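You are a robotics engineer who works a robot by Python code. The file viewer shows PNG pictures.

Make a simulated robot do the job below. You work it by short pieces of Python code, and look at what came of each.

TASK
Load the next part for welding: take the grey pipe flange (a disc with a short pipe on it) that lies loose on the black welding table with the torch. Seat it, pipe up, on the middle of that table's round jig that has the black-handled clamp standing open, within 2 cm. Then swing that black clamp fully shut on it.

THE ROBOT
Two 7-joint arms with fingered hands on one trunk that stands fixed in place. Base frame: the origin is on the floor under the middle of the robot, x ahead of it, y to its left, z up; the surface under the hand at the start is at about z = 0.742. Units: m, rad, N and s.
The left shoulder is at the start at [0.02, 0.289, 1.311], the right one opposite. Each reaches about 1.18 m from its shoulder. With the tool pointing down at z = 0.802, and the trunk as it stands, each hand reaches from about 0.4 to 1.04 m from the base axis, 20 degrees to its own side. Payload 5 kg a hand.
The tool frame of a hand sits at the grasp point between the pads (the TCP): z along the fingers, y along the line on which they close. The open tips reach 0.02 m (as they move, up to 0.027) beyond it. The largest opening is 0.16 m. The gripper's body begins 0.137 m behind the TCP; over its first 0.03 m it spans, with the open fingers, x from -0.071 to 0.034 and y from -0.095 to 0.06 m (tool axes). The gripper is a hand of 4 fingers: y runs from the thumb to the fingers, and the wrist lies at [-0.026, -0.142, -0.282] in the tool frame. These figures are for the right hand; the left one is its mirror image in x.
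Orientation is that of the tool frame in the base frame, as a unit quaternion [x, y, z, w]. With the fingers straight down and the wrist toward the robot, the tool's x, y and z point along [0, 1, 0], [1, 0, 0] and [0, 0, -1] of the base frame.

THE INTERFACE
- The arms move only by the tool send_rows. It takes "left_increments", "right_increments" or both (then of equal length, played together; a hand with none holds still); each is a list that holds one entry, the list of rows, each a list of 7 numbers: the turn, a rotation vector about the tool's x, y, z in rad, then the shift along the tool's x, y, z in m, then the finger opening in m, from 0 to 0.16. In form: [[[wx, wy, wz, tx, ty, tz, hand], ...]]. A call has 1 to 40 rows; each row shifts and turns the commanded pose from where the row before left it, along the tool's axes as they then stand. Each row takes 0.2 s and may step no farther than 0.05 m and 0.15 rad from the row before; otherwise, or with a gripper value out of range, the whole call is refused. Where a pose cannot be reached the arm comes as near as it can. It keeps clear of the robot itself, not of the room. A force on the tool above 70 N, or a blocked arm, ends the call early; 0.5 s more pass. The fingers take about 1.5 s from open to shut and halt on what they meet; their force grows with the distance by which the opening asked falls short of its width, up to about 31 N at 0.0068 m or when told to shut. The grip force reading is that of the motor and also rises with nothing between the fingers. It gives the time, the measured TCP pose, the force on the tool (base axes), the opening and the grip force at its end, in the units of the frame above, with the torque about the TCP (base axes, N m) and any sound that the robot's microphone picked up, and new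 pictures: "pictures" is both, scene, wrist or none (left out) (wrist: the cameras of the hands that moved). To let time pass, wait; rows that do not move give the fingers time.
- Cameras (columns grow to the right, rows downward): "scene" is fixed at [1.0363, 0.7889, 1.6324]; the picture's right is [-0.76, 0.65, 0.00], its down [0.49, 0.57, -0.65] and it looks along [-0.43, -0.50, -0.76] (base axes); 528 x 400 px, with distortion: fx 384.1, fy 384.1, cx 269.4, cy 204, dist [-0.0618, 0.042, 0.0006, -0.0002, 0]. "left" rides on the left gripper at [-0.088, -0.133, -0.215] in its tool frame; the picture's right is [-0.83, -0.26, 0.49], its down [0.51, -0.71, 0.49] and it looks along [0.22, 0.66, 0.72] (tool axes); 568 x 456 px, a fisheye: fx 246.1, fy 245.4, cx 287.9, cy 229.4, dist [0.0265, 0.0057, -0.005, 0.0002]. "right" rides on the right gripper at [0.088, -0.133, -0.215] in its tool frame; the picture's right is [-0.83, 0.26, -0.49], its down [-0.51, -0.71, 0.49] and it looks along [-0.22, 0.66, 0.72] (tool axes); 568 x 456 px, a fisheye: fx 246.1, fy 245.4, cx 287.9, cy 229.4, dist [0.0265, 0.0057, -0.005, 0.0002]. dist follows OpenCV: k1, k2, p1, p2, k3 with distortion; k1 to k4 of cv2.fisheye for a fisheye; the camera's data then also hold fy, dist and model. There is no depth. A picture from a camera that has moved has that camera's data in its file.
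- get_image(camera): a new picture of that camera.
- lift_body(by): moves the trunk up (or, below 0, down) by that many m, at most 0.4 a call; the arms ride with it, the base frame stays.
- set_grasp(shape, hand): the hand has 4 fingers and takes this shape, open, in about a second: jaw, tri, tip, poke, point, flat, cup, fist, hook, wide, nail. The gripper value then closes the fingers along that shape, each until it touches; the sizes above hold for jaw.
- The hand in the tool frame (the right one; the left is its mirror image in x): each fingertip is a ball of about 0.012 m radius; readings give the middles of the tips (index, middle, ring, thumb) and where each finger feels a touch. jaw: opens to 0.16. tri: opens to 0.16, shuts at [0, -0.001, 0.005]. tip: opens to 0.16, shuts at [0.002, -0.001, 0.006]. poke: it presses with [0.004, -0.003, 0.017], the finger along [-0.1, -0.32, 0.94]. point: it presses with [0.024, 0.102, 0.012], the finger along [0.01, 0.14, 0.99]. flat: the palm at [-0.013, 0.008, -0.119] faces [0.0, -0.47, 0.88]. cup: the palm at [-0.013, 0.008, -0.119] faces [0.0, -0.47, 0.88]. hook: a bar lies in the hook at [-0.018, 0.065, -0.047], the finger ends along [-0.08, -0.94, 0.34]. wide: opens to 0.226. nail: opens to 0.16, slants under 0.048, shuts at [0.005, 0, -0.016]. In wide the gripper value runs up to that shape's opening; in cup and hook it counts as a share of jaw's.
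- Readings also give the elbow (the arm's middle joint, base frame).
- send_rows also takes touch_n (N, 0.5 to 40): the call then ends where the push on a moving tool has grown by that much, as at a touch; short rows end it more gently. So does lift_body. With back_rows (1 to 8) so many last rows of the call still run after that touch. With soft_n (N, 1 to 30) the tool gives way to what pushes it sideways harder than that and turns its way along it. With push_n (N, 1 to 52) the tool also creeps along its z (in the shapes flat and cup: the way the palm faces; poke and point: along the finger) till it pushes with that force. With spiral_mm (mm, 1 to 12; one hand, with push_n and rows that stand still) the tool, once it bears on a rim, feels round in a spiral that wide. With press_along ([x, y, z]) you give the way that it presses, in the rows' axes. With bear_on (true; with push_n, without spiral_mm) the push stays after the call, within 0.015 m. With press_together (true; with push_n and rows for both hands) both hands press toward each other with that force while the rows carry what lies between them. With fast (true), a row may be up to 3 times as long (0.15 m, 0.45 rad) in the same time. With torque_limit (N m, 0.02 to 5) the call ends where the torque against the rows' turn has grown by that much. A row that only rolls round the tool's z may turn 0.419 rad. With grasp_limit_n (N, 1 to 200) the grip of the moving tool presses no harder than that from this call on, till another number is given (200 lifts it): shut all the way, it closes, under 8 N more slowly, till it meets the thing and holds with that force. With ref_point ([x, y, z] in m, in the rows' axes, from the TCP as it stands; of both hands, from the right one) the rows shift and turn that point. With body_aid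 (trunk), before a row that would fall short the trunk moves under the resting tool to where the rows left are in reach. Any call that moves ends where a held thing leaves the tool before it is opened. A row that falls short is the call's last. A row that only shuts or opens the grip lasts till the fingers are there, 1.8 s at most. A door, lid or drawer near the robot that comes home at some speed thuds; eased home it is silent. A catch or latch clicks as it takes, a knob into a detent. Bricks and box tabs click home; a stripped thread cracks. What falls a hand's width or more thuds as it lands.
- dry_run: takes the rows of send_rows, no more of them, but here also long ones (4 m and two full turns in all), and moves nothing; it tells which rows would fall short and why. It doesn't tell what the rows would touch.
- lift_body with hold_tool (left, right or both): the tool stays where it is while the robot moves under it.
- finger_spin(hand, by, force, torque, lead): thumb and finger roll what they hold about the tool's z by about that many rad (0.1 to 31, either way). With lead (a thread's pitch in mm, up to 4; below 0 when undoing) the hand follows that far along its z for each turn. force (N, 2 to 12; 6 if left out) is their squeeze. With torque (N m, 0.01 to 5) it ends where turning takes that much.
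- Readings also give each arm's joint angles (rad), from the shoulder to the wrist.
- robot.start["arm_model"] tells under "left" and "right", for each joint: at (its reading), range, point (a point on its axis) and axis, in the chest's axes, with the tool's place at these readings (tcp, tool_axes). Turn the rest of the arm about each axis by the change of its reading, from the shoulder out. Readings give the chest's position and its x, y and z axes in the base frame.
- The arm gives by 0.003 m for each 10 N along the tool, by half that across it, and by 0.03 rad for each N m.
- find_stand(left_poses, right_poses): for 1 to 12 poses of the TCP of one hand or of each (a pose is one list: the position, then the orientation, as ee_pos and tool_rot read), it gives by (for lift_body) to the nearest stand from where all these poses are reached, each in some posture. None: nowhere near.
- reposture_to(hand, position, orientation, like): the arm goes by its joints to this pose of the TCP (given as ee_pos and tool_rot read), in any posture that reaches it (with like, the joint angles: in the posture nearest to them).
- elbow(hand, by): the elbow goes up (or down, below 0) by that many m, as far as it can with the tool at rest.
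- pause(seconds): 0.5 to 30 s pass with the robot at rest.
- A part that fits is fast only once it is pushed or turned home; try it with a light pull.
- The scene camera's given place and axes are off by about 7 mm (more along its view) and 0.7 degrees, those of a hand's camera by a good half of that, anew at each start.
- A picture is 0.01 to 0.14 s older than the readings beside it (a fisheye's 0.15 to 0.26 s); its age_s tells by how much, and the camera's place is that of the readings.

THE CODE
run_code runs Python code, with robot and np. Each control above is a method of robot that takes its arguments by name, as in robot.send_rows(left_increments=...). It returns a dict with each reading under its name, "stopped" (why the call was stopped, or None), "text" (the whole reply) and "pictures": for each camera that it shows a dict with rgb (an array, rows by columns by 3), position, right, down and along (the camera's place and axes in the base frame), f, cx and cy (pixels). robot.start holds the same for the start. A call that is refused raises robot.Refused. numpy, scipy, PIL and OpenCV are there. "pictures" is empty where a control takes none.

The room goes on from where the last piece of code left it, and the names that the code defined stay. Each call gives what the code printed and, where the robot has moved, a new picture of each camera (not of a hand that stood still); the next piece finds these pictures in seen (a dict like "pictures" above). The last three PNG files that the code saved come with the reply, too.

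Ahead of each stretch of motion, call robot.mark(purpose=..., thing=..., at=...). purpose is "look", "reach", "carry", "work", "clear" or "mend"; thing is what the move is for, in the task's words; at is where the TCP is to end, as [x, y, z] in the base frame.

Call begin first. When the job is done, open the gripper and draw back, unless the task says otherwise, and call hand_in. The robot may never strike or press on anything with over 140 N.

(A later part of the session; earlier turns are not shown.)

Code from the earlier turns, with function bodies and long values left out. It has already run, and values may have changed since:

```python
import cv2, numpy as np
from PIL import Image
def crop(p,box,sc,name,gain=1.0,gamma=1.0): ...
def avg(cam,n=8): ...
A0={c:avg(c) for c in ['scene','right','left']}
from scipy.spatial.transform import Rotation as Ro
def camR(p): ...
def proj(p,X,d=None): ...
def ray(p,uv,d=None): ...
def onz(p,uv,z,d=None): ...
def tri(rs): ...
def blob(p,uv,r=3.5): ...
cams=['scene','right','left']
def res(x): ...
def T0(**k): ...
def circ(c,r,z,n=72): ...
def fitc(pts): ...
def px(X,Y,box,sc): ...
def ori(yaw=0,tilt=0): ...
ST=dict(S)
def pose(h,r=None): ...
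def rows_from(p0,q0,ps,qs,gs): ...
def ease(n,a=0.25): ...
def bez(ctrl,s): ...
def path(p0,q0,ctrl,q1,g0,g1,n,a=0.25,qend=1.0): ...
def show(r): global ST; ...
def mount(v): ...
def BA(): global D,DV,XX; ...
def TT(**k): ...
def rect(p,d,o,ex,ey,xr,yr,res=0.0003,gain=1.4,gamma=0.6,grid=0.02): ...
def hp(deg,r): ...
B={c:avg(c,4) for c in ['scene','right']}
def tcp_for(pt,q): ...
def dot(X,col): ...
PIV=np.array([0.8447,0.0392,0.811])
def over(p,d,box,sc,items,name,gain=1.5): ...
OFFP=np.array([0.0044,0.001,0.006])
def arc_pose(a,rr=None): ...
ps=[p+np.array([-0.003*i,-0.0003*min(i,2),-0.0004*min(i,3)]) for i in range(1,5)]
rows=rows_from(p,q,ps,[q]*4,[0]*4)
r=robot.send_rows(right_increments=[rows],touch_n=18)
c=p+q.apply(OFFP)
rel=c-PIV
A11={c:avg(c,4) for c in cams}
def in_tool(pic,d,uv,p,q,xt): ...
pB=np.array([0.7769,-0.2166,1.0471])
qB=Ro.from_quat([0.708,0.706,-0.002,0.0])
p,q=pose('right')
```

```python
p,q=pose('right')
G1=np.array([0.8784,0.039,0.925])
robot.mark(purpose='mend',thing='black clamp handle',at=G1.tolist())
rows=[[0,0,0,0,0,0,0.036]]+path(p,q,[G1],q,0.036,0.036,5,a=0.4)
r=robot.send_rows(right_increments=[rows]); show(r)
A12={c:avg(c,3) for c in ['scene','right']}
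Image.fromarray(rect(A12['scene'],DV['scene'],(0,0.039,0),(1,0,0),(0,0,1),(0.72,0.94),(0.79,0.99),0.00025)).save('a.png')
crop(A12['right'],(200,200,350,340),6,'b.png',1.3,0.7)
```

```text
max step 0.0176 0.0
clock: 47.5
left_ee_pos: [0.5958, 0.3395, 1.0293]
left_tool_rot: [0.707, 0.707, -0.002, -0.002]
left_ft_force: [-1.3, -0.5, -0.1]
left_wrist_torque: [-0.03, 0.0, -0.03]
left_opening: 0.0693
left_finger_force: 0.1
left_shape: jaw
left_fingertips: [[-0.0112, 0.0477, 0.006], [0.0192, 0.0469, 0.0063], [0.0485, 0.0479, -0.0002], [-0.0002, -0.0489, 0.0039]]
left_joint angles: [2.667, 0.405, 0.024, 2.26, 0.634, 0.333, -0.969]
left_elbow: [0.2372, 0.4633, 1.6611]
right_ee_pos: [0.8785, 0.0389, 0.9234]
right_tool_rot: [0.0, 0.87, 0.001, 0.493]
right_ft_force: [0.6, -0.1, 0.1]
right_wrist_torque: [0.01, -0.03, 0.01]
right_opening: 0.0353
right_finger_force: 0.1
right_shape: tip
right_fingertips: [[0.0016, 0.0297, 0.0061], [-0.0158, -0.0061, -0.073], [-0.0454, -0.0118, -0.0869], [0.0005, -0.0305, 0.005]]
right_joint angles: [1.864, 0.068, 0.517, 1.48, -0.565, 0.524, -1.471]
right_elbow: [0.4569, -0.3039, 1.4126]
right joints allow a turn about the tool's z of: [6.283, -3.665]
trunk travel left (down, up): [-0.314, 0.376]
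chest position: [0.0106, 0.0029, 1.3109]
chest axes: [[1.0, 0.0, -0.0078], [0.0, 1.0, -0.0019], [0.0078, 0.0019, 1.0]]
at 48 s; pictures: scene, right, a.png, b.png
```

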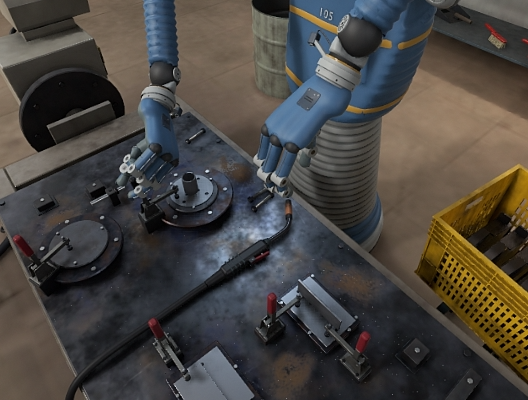

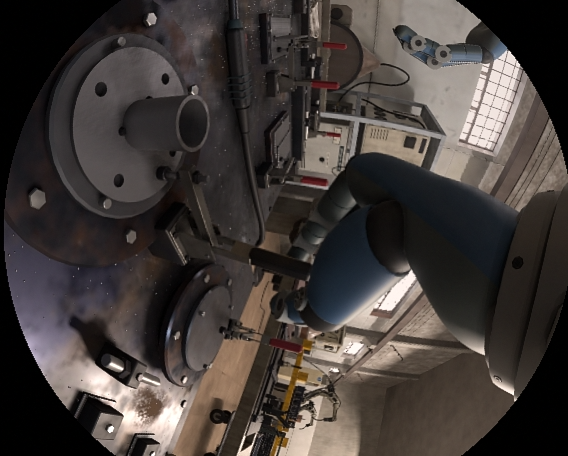

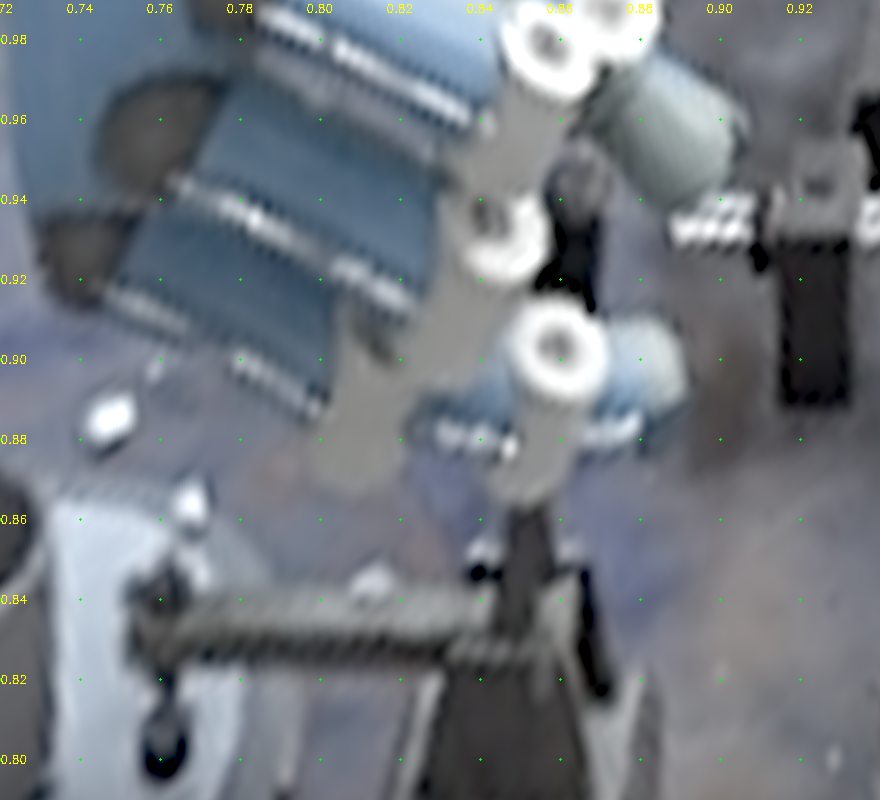

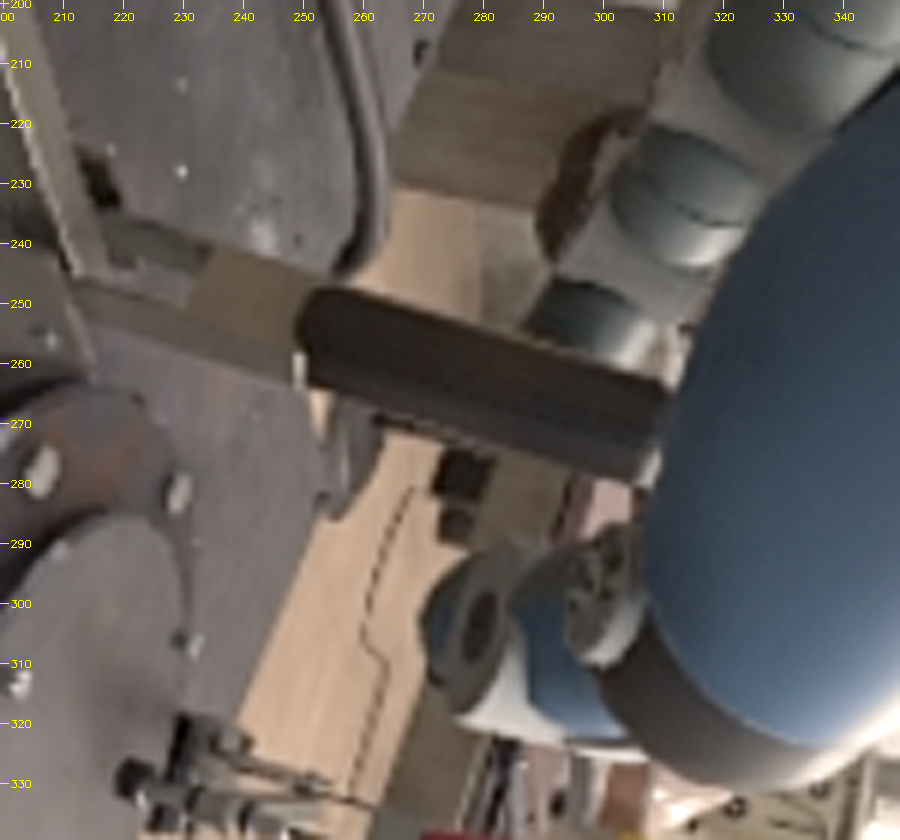

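```python
robot.mark(purpose='work',thing='black clamp',at=[0.853,0.039,0.925])
r=robot.send_rows(right_increments=[[[0,0,0,0,0,0,0.0]]]); 
ST={**ST,**{k:v for k,v in r.items() if k!='pictures'}}
print({k:r[k] for k in r if k.startswith('right') and 'joint' not in k})
if r['right_opening']<0.009:
    p,q=pose('right')
    ps=[p+np.array([-0.004*i,0,0.0003*min(i,4)]) for i in range(1,9)]
    rows=rows_from(p,q,ps,[q]*len(ps),[0]*len(ps))
    r=robot.send_rows(right_increments=[rows],touch_n=40); show(r)
A13={c:avg(c,4) for c in ['scene','right']}
Image.fromarray(rect(A13['scene'],DV['scene'],(0,0.039,0),(1,0,0),(0,0,1),(0.68,0.92),(0.77,0.97),0.00025)).save('a.png')
Image.fromarray(rect(A13['right'],DV['right6'],(0,0.039,0),(1,0,0),(0,0,1),(0.68,0.92),(0.77,0.97),0.00025)).save('b.png')
crop(A13['right'],(200,200,350,340),6,'c.png',1.3,0.7)
```

```text
{'right_ee_pos': [0.879, 0.0387, 0.9239], 'right_tool_rot': [0.0, 0.87, 0.001, 0.493], 'right_ft_force': [2.7, -1.0, 0.1], 'right_mean force': [0.39, -0.2, -0.13], 'right_wrist_torque': [0.04, 0.0, 0.06], 'right_opening': 0.005, 'right_finger_force': 30.7, 'right_shape': 'tip', 'right_fingertips': [[0.0036, 0.0091, 0.0056], [-0.014, -0.0074, -0.0782], [-0.0454, -0.0112, -0.0914], [-0.001, -0.0105, 0.0034]], 'right_touch': [[0.0046, 0.0115, -0.019], None, None, None], 'right_elbow': [0.4569, -0.3039, 1.4126]}
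clock: 51.5
left_ee_pos: [0.5945, 0.3405, 1.0288]
left_tool_rot: [0.707, 0.707, -0.002, -0.002]
left_ft_force: [0.1, 0.8, -0.9]
left_wrist_torque: [0.0, 0.03, -0.01]
left_opening: 0.0693
left_finger_force: 0.2
left_shape: jaw
left_fingertips: [[-0.0112, 0.0477, 0.006], [0.0192, 0.0469, 0.0063], [0.0485, 0.0479, -0.0002], [-0.0002, -0.0489, 0.0039]]
left_joint angles: [2.667, 0.405, 0.024, 2.26, 0.634, 0.333, -0.969]
left_elbow: [0.238, 0.4653, 1.6618]
right_ee_pos: [0.8689, 0.0359, 0.9267]
right_tool_rot: [0.009, 0.867, -0.003, 0.499]
right_ft_force: [-0.6, 2.0, -0.1]
right_wrist_torque: [-0.01, 0.0, -0.01]
right_opening: 0.0045
right_finger_force: 30.7
right_shape: tip
right_fingertips: [[0.004, 0.0103, 0.0045], [-0.0155, -0.0031, -0.0927], [-0.0458, -0.0073, -0.1036], [-0.0015, -0.0078, 0.0021]]
right_touch: [[0.006, 0.0129, -0.0176], -, -, -]
right_joint angles: [1.878, 0.059, 0.503, 1.52, -0.508, 0.574, -1.508]
right_elbow: [0.4536, -0.2998, 1.4179]
right joints allow a turn about the tool's z of: [6.283, -3.665]
trunk travel left (down, up): [-0.313, 0.377]
chest position: [0.0094, 0.0024, 1.3103]
chest axes: [[1.0, 0.0001, -0.0073], [-0.0001, 1.0, -0.0023], [0.0073, 0.0023, 1.0]]
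stopped in row 8 (right hand): the force on the tool changed by as much as was asked; the commanded pose now lies on the row's line, as far along as the tool got
at 52 s; pictures: scene, right, a.png, b.png, c.png
```

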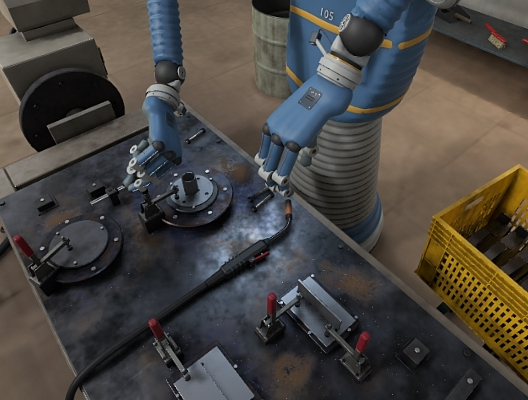

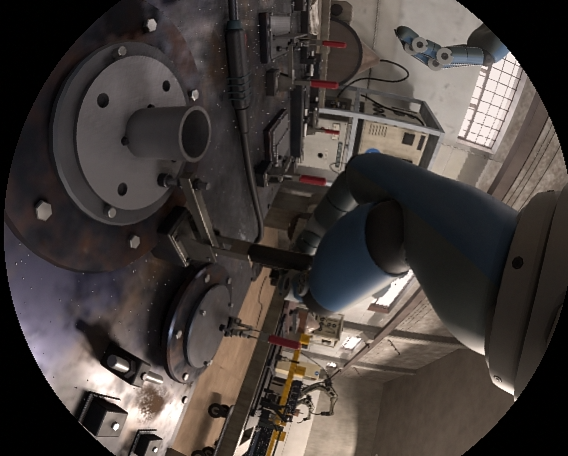

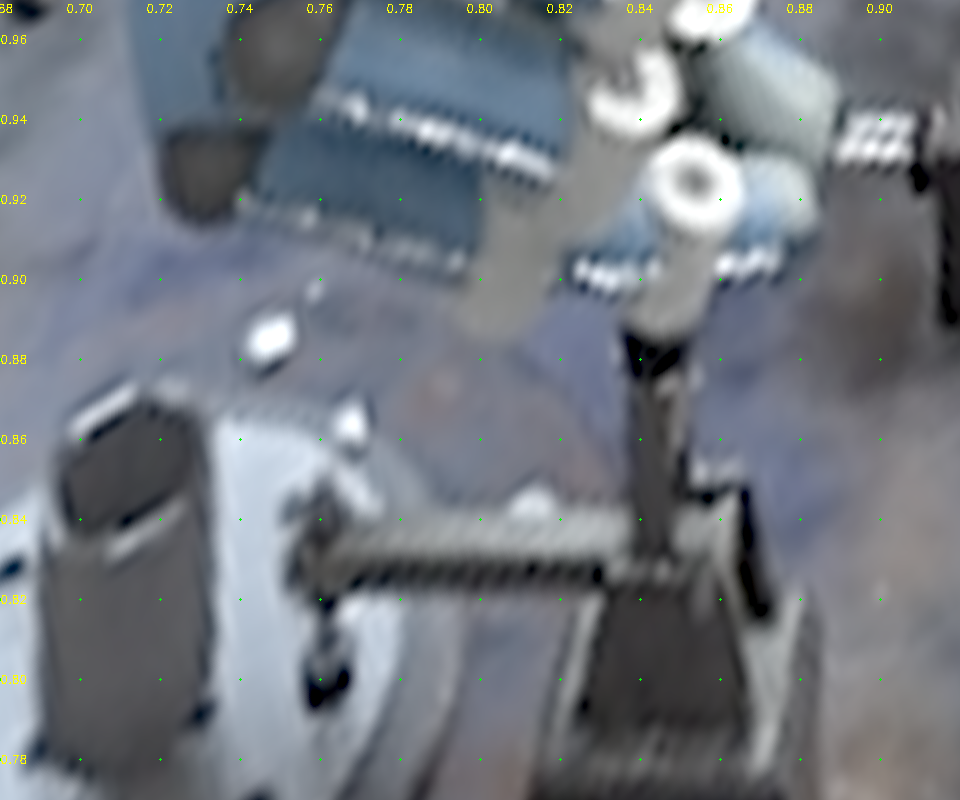

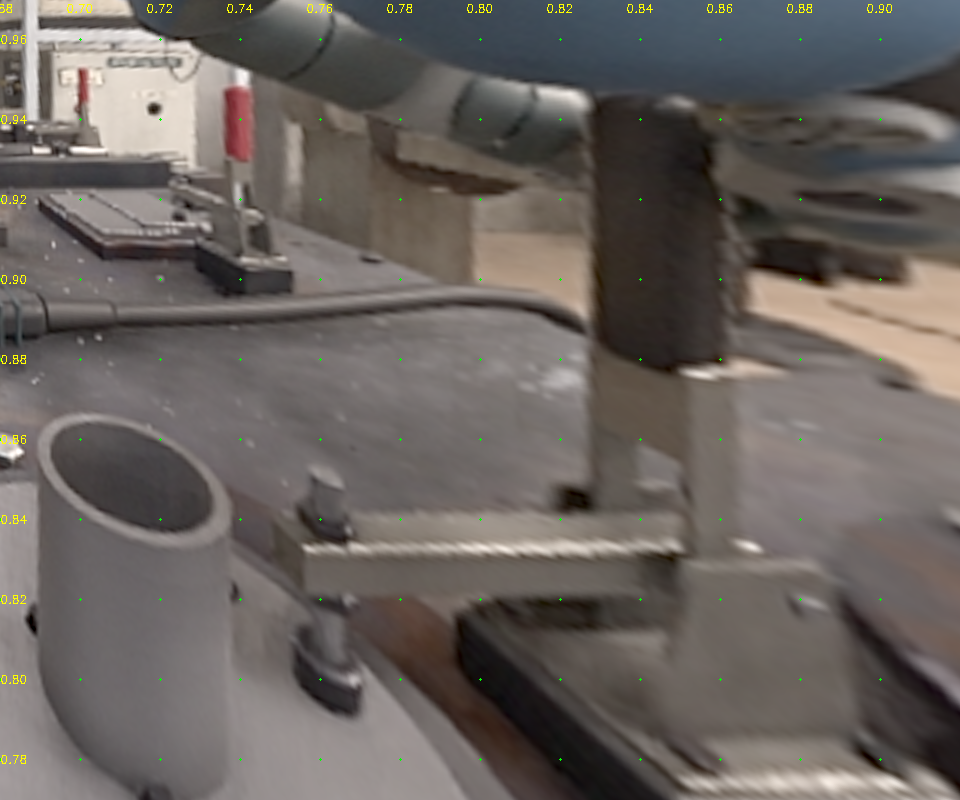

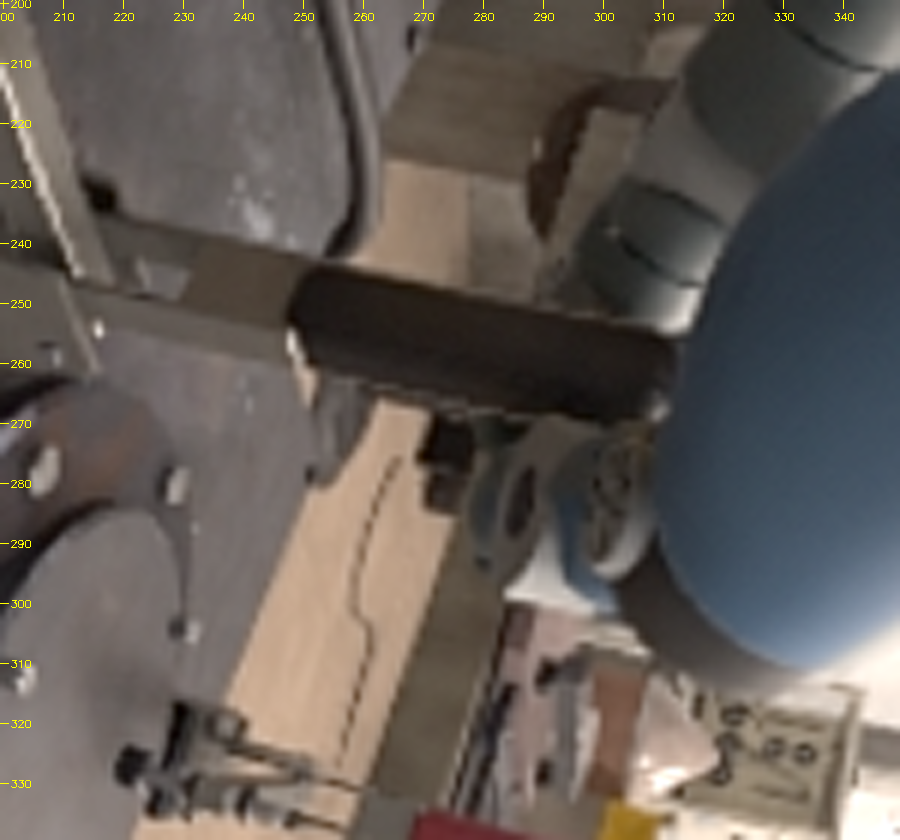

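```python
p,q=pose('right')
G2=np.array([0.74,-0.13,1.07])
robot.mark(purpose='clear',thing='black clamp',at=G2.tolist())
rows=[[0,0,0,0,0,0,0.055]]+path(p,q,[p+[-0.05,0.006,0.05],p+[-0.09,0.004,0.12],G2],q,0.055,0.07,12,a=0.35)
pp=p.copy()
for w in rows: pp=pp+q.apply(w[3:6]); print(pp.round(3),end=' ')
d=robot.dry_run(right_increments=[rows]); print(d['text'])
if 'every row is in reach' in d['text']:
    r=robot.send_rows(right_increments=[rows]); show(r)
    A14={c:avg(c,6) for c in cams}
    ims=[rect(A14[c],DV[v],(0,0.039,0),(1,0,0),(0,0,1),(0.63,0.91),(0.77,0.97),0.0003) for c,v in (('scene','scene'),('right','right6'))]
    Image.fromarray(np.vstack(ims)).save('a.png')
    crop(A14['left'],(360,70,520,260),6,'b.png',1.2,0.7)
    Image.fromarray(np.hstack([np.clip(A0['scene']['rgb'],0,255),np.clip(A14['scene']['rgb'],0,255)]).astype(np.uint8)).resize((1584,600),Image.BICUBIC).save('c.png')
```

```text
max step 0.0364 0.0
[0.869 0.036 0.927] [0.865 0.036 0.931] [0.856 0.037 0.94 ] [0.842 0.037 0.956] [0.823 0.034 0.98 ] [0.802 0.021 1.006] [ 0.784 -0.002  1.028] [ 0.77  -0.031  1.045] [ 0.758 -0.063  1.056] [ 0.75  -0.092  1.063] [ 0.744 -0.112  1.067] [ 0.741 -0.125  1.069] [ 0.74 -0.13  1.07] every row is in reach
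right fingertips at the last pose, as now bent (base frame): [[0.744, -0.122, 1.063], [0.67, -0.134, 1.128], [0.675, -0.138, 1.16], [0.744, -0.14, 1.069]]
clock: 55.8
left_ee_pos: [0.5962, 0.3391, 1.029]
left_tool_rot: [0.707, 0.707, -0.002, -0.002]
left_ft_force: [0.5, 0.4, -0.6]
left_wrist_torque: [0.01, -0.02, -0.03]
left_opening: 0.0693
left_finger_force: 0.1
left_shape: jaw
left_fingertips: [[-0.0112, 0.0477, 0.006], [0.0192, 0.0469, 0.0063], [0.0485, 0.0479, -0.0002], [-0.0002, -0.0489, 0.0039]]
left_joint angles: [2.663, 0.407, 0.024, 2.253, 0.632, 0.33, -0.969]
left_elbow: [0.2414, 0.4658, 1.6607]
right_ee_pos: [0.7406, -0.1308, 1.07]
right_tool_rot: [0.007, 0.866, 0.0, 0.5]
right_ft_force: [-0.3, -0.5, 0.2]
right_wrist_torque: [0.0, 0.0, 0.05]
right_opening: 0.0648
right_finger_force: 0.1
right_shape: tip
right_fingertips: [[0.0003, 0.0461, 0.0067], [-0.0146, -0.0048, -0.0735], [-0.0459, -0.011, -0.0868], [0.0004, -0.0477, 0.005]]
right_joint angles: [2.316, 0.438, 0.36, 2.105, -0.634, 0.604, -1.553]
right_elbow: [0.3434, -0.4684, 1.5682]
right joints allow a turn about the tool's z of: [3.491, -4.712]
trunk travel left (down, up): [-0.313, 0.377]
chest position: [0.0095, 0.0002, 1.3118]
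chest axes: [[1.0, 0.0, -0.0069], [0.0, 1.0, -0.0005], [0.0069, 0.0005, 1.0]]
at 56 s; pictures: scene, right, a.png, b.png, c.png
```

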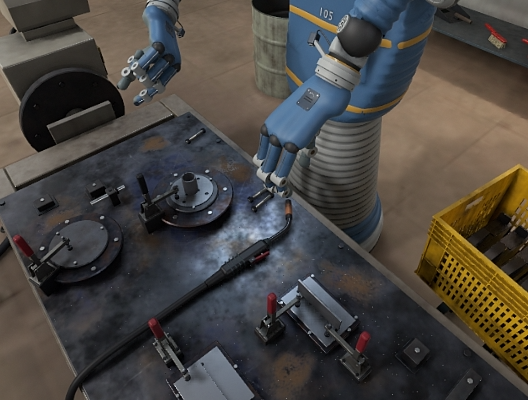

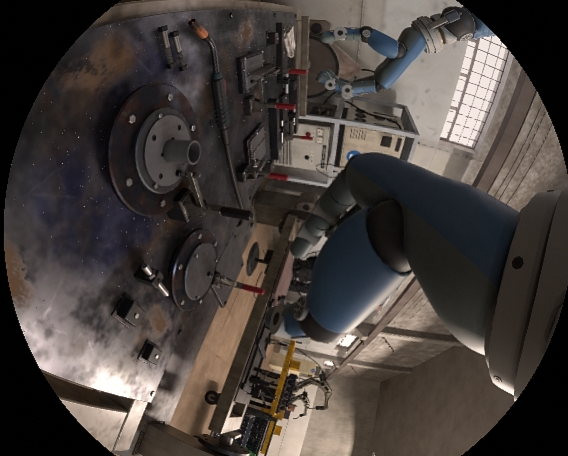

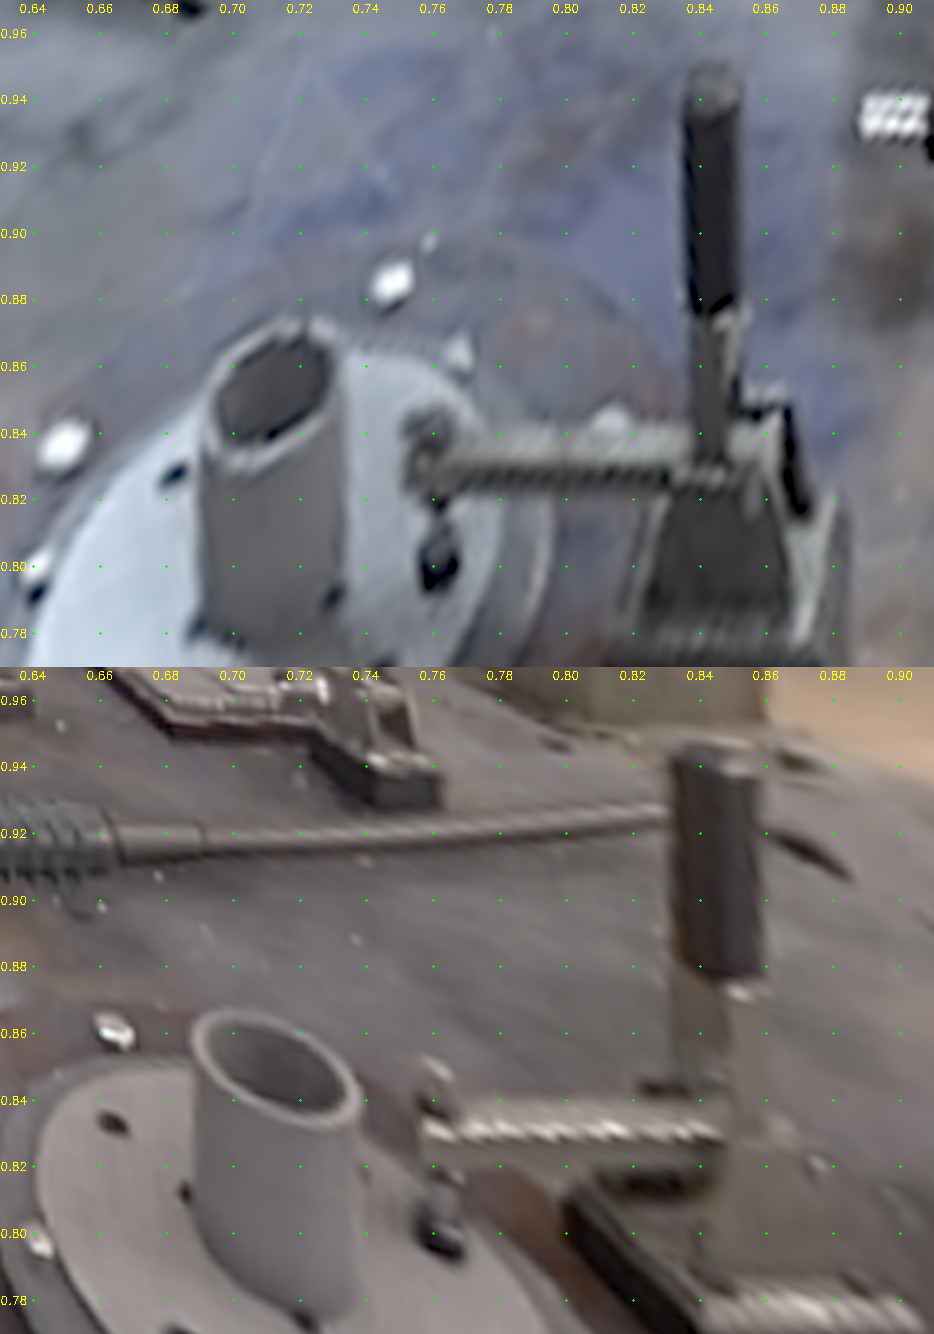

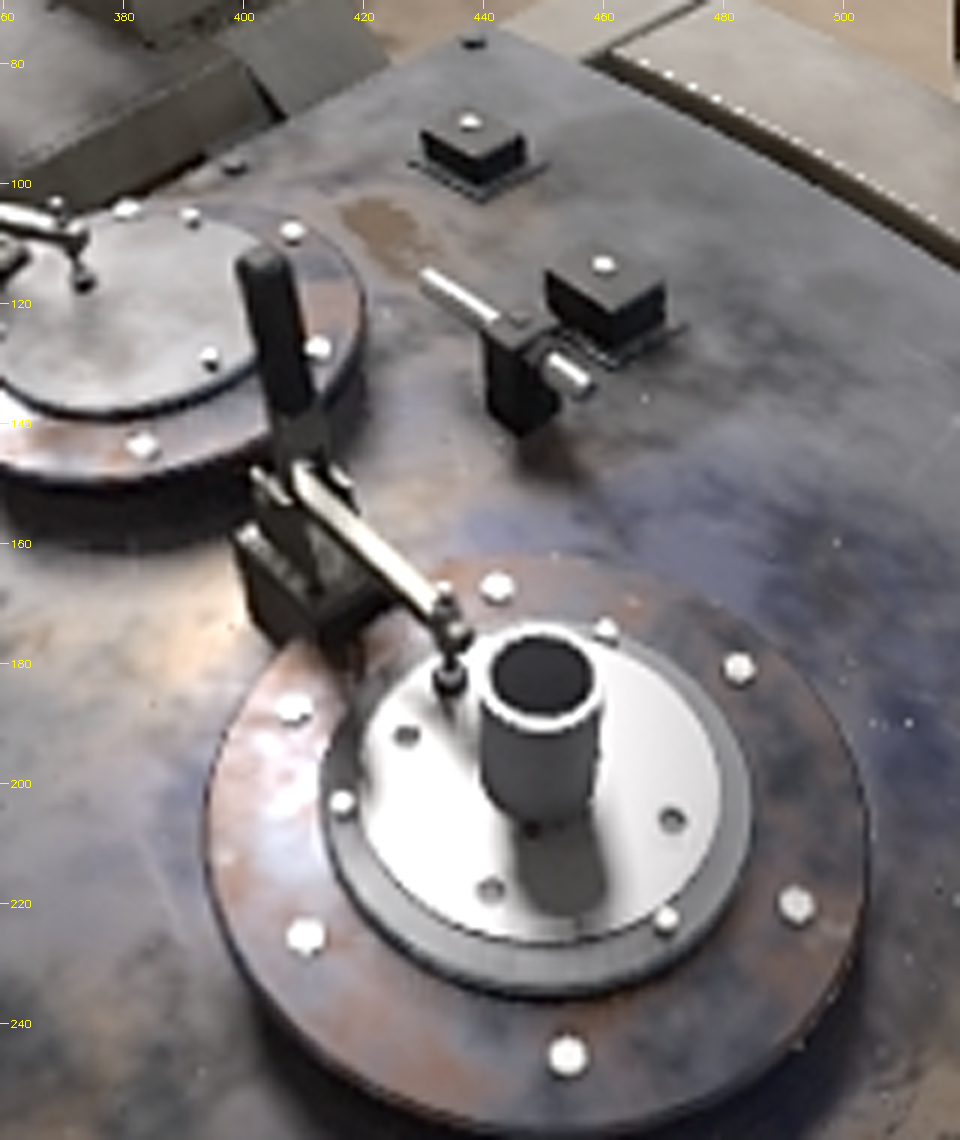

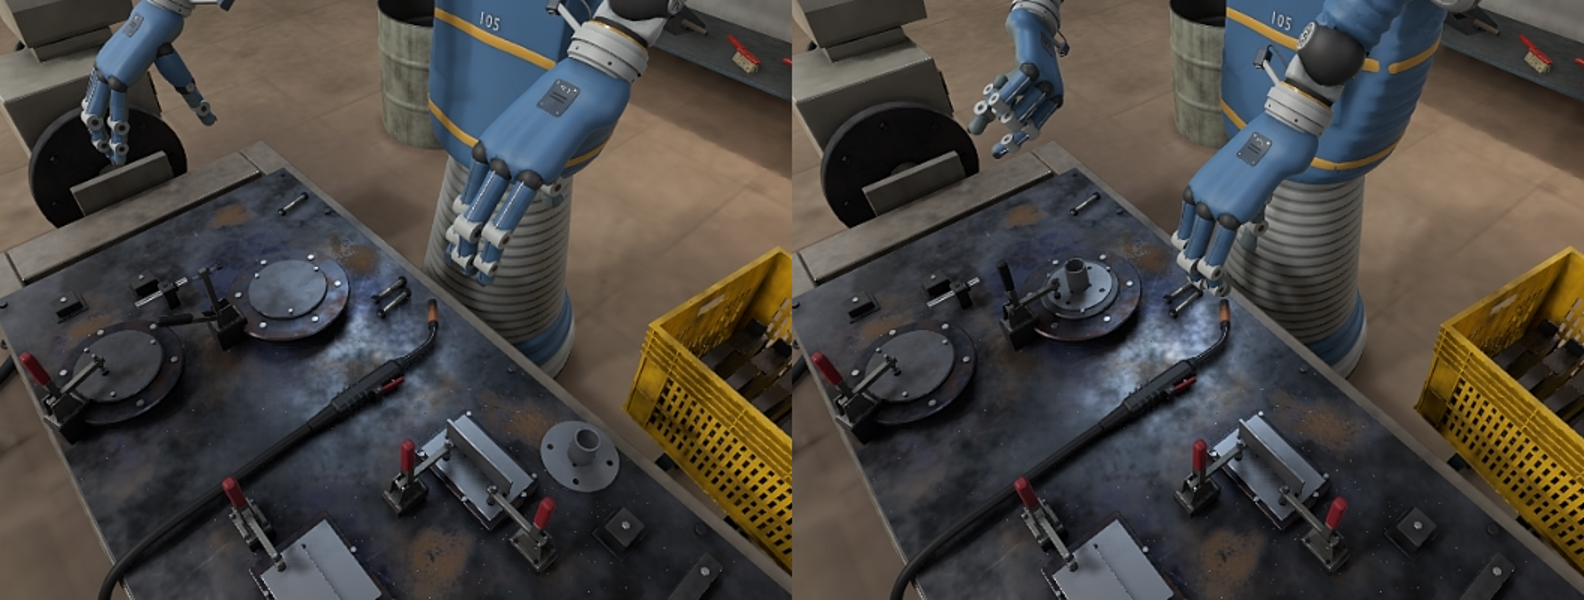

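Request:
hand_in()

```text
Handed in.
```

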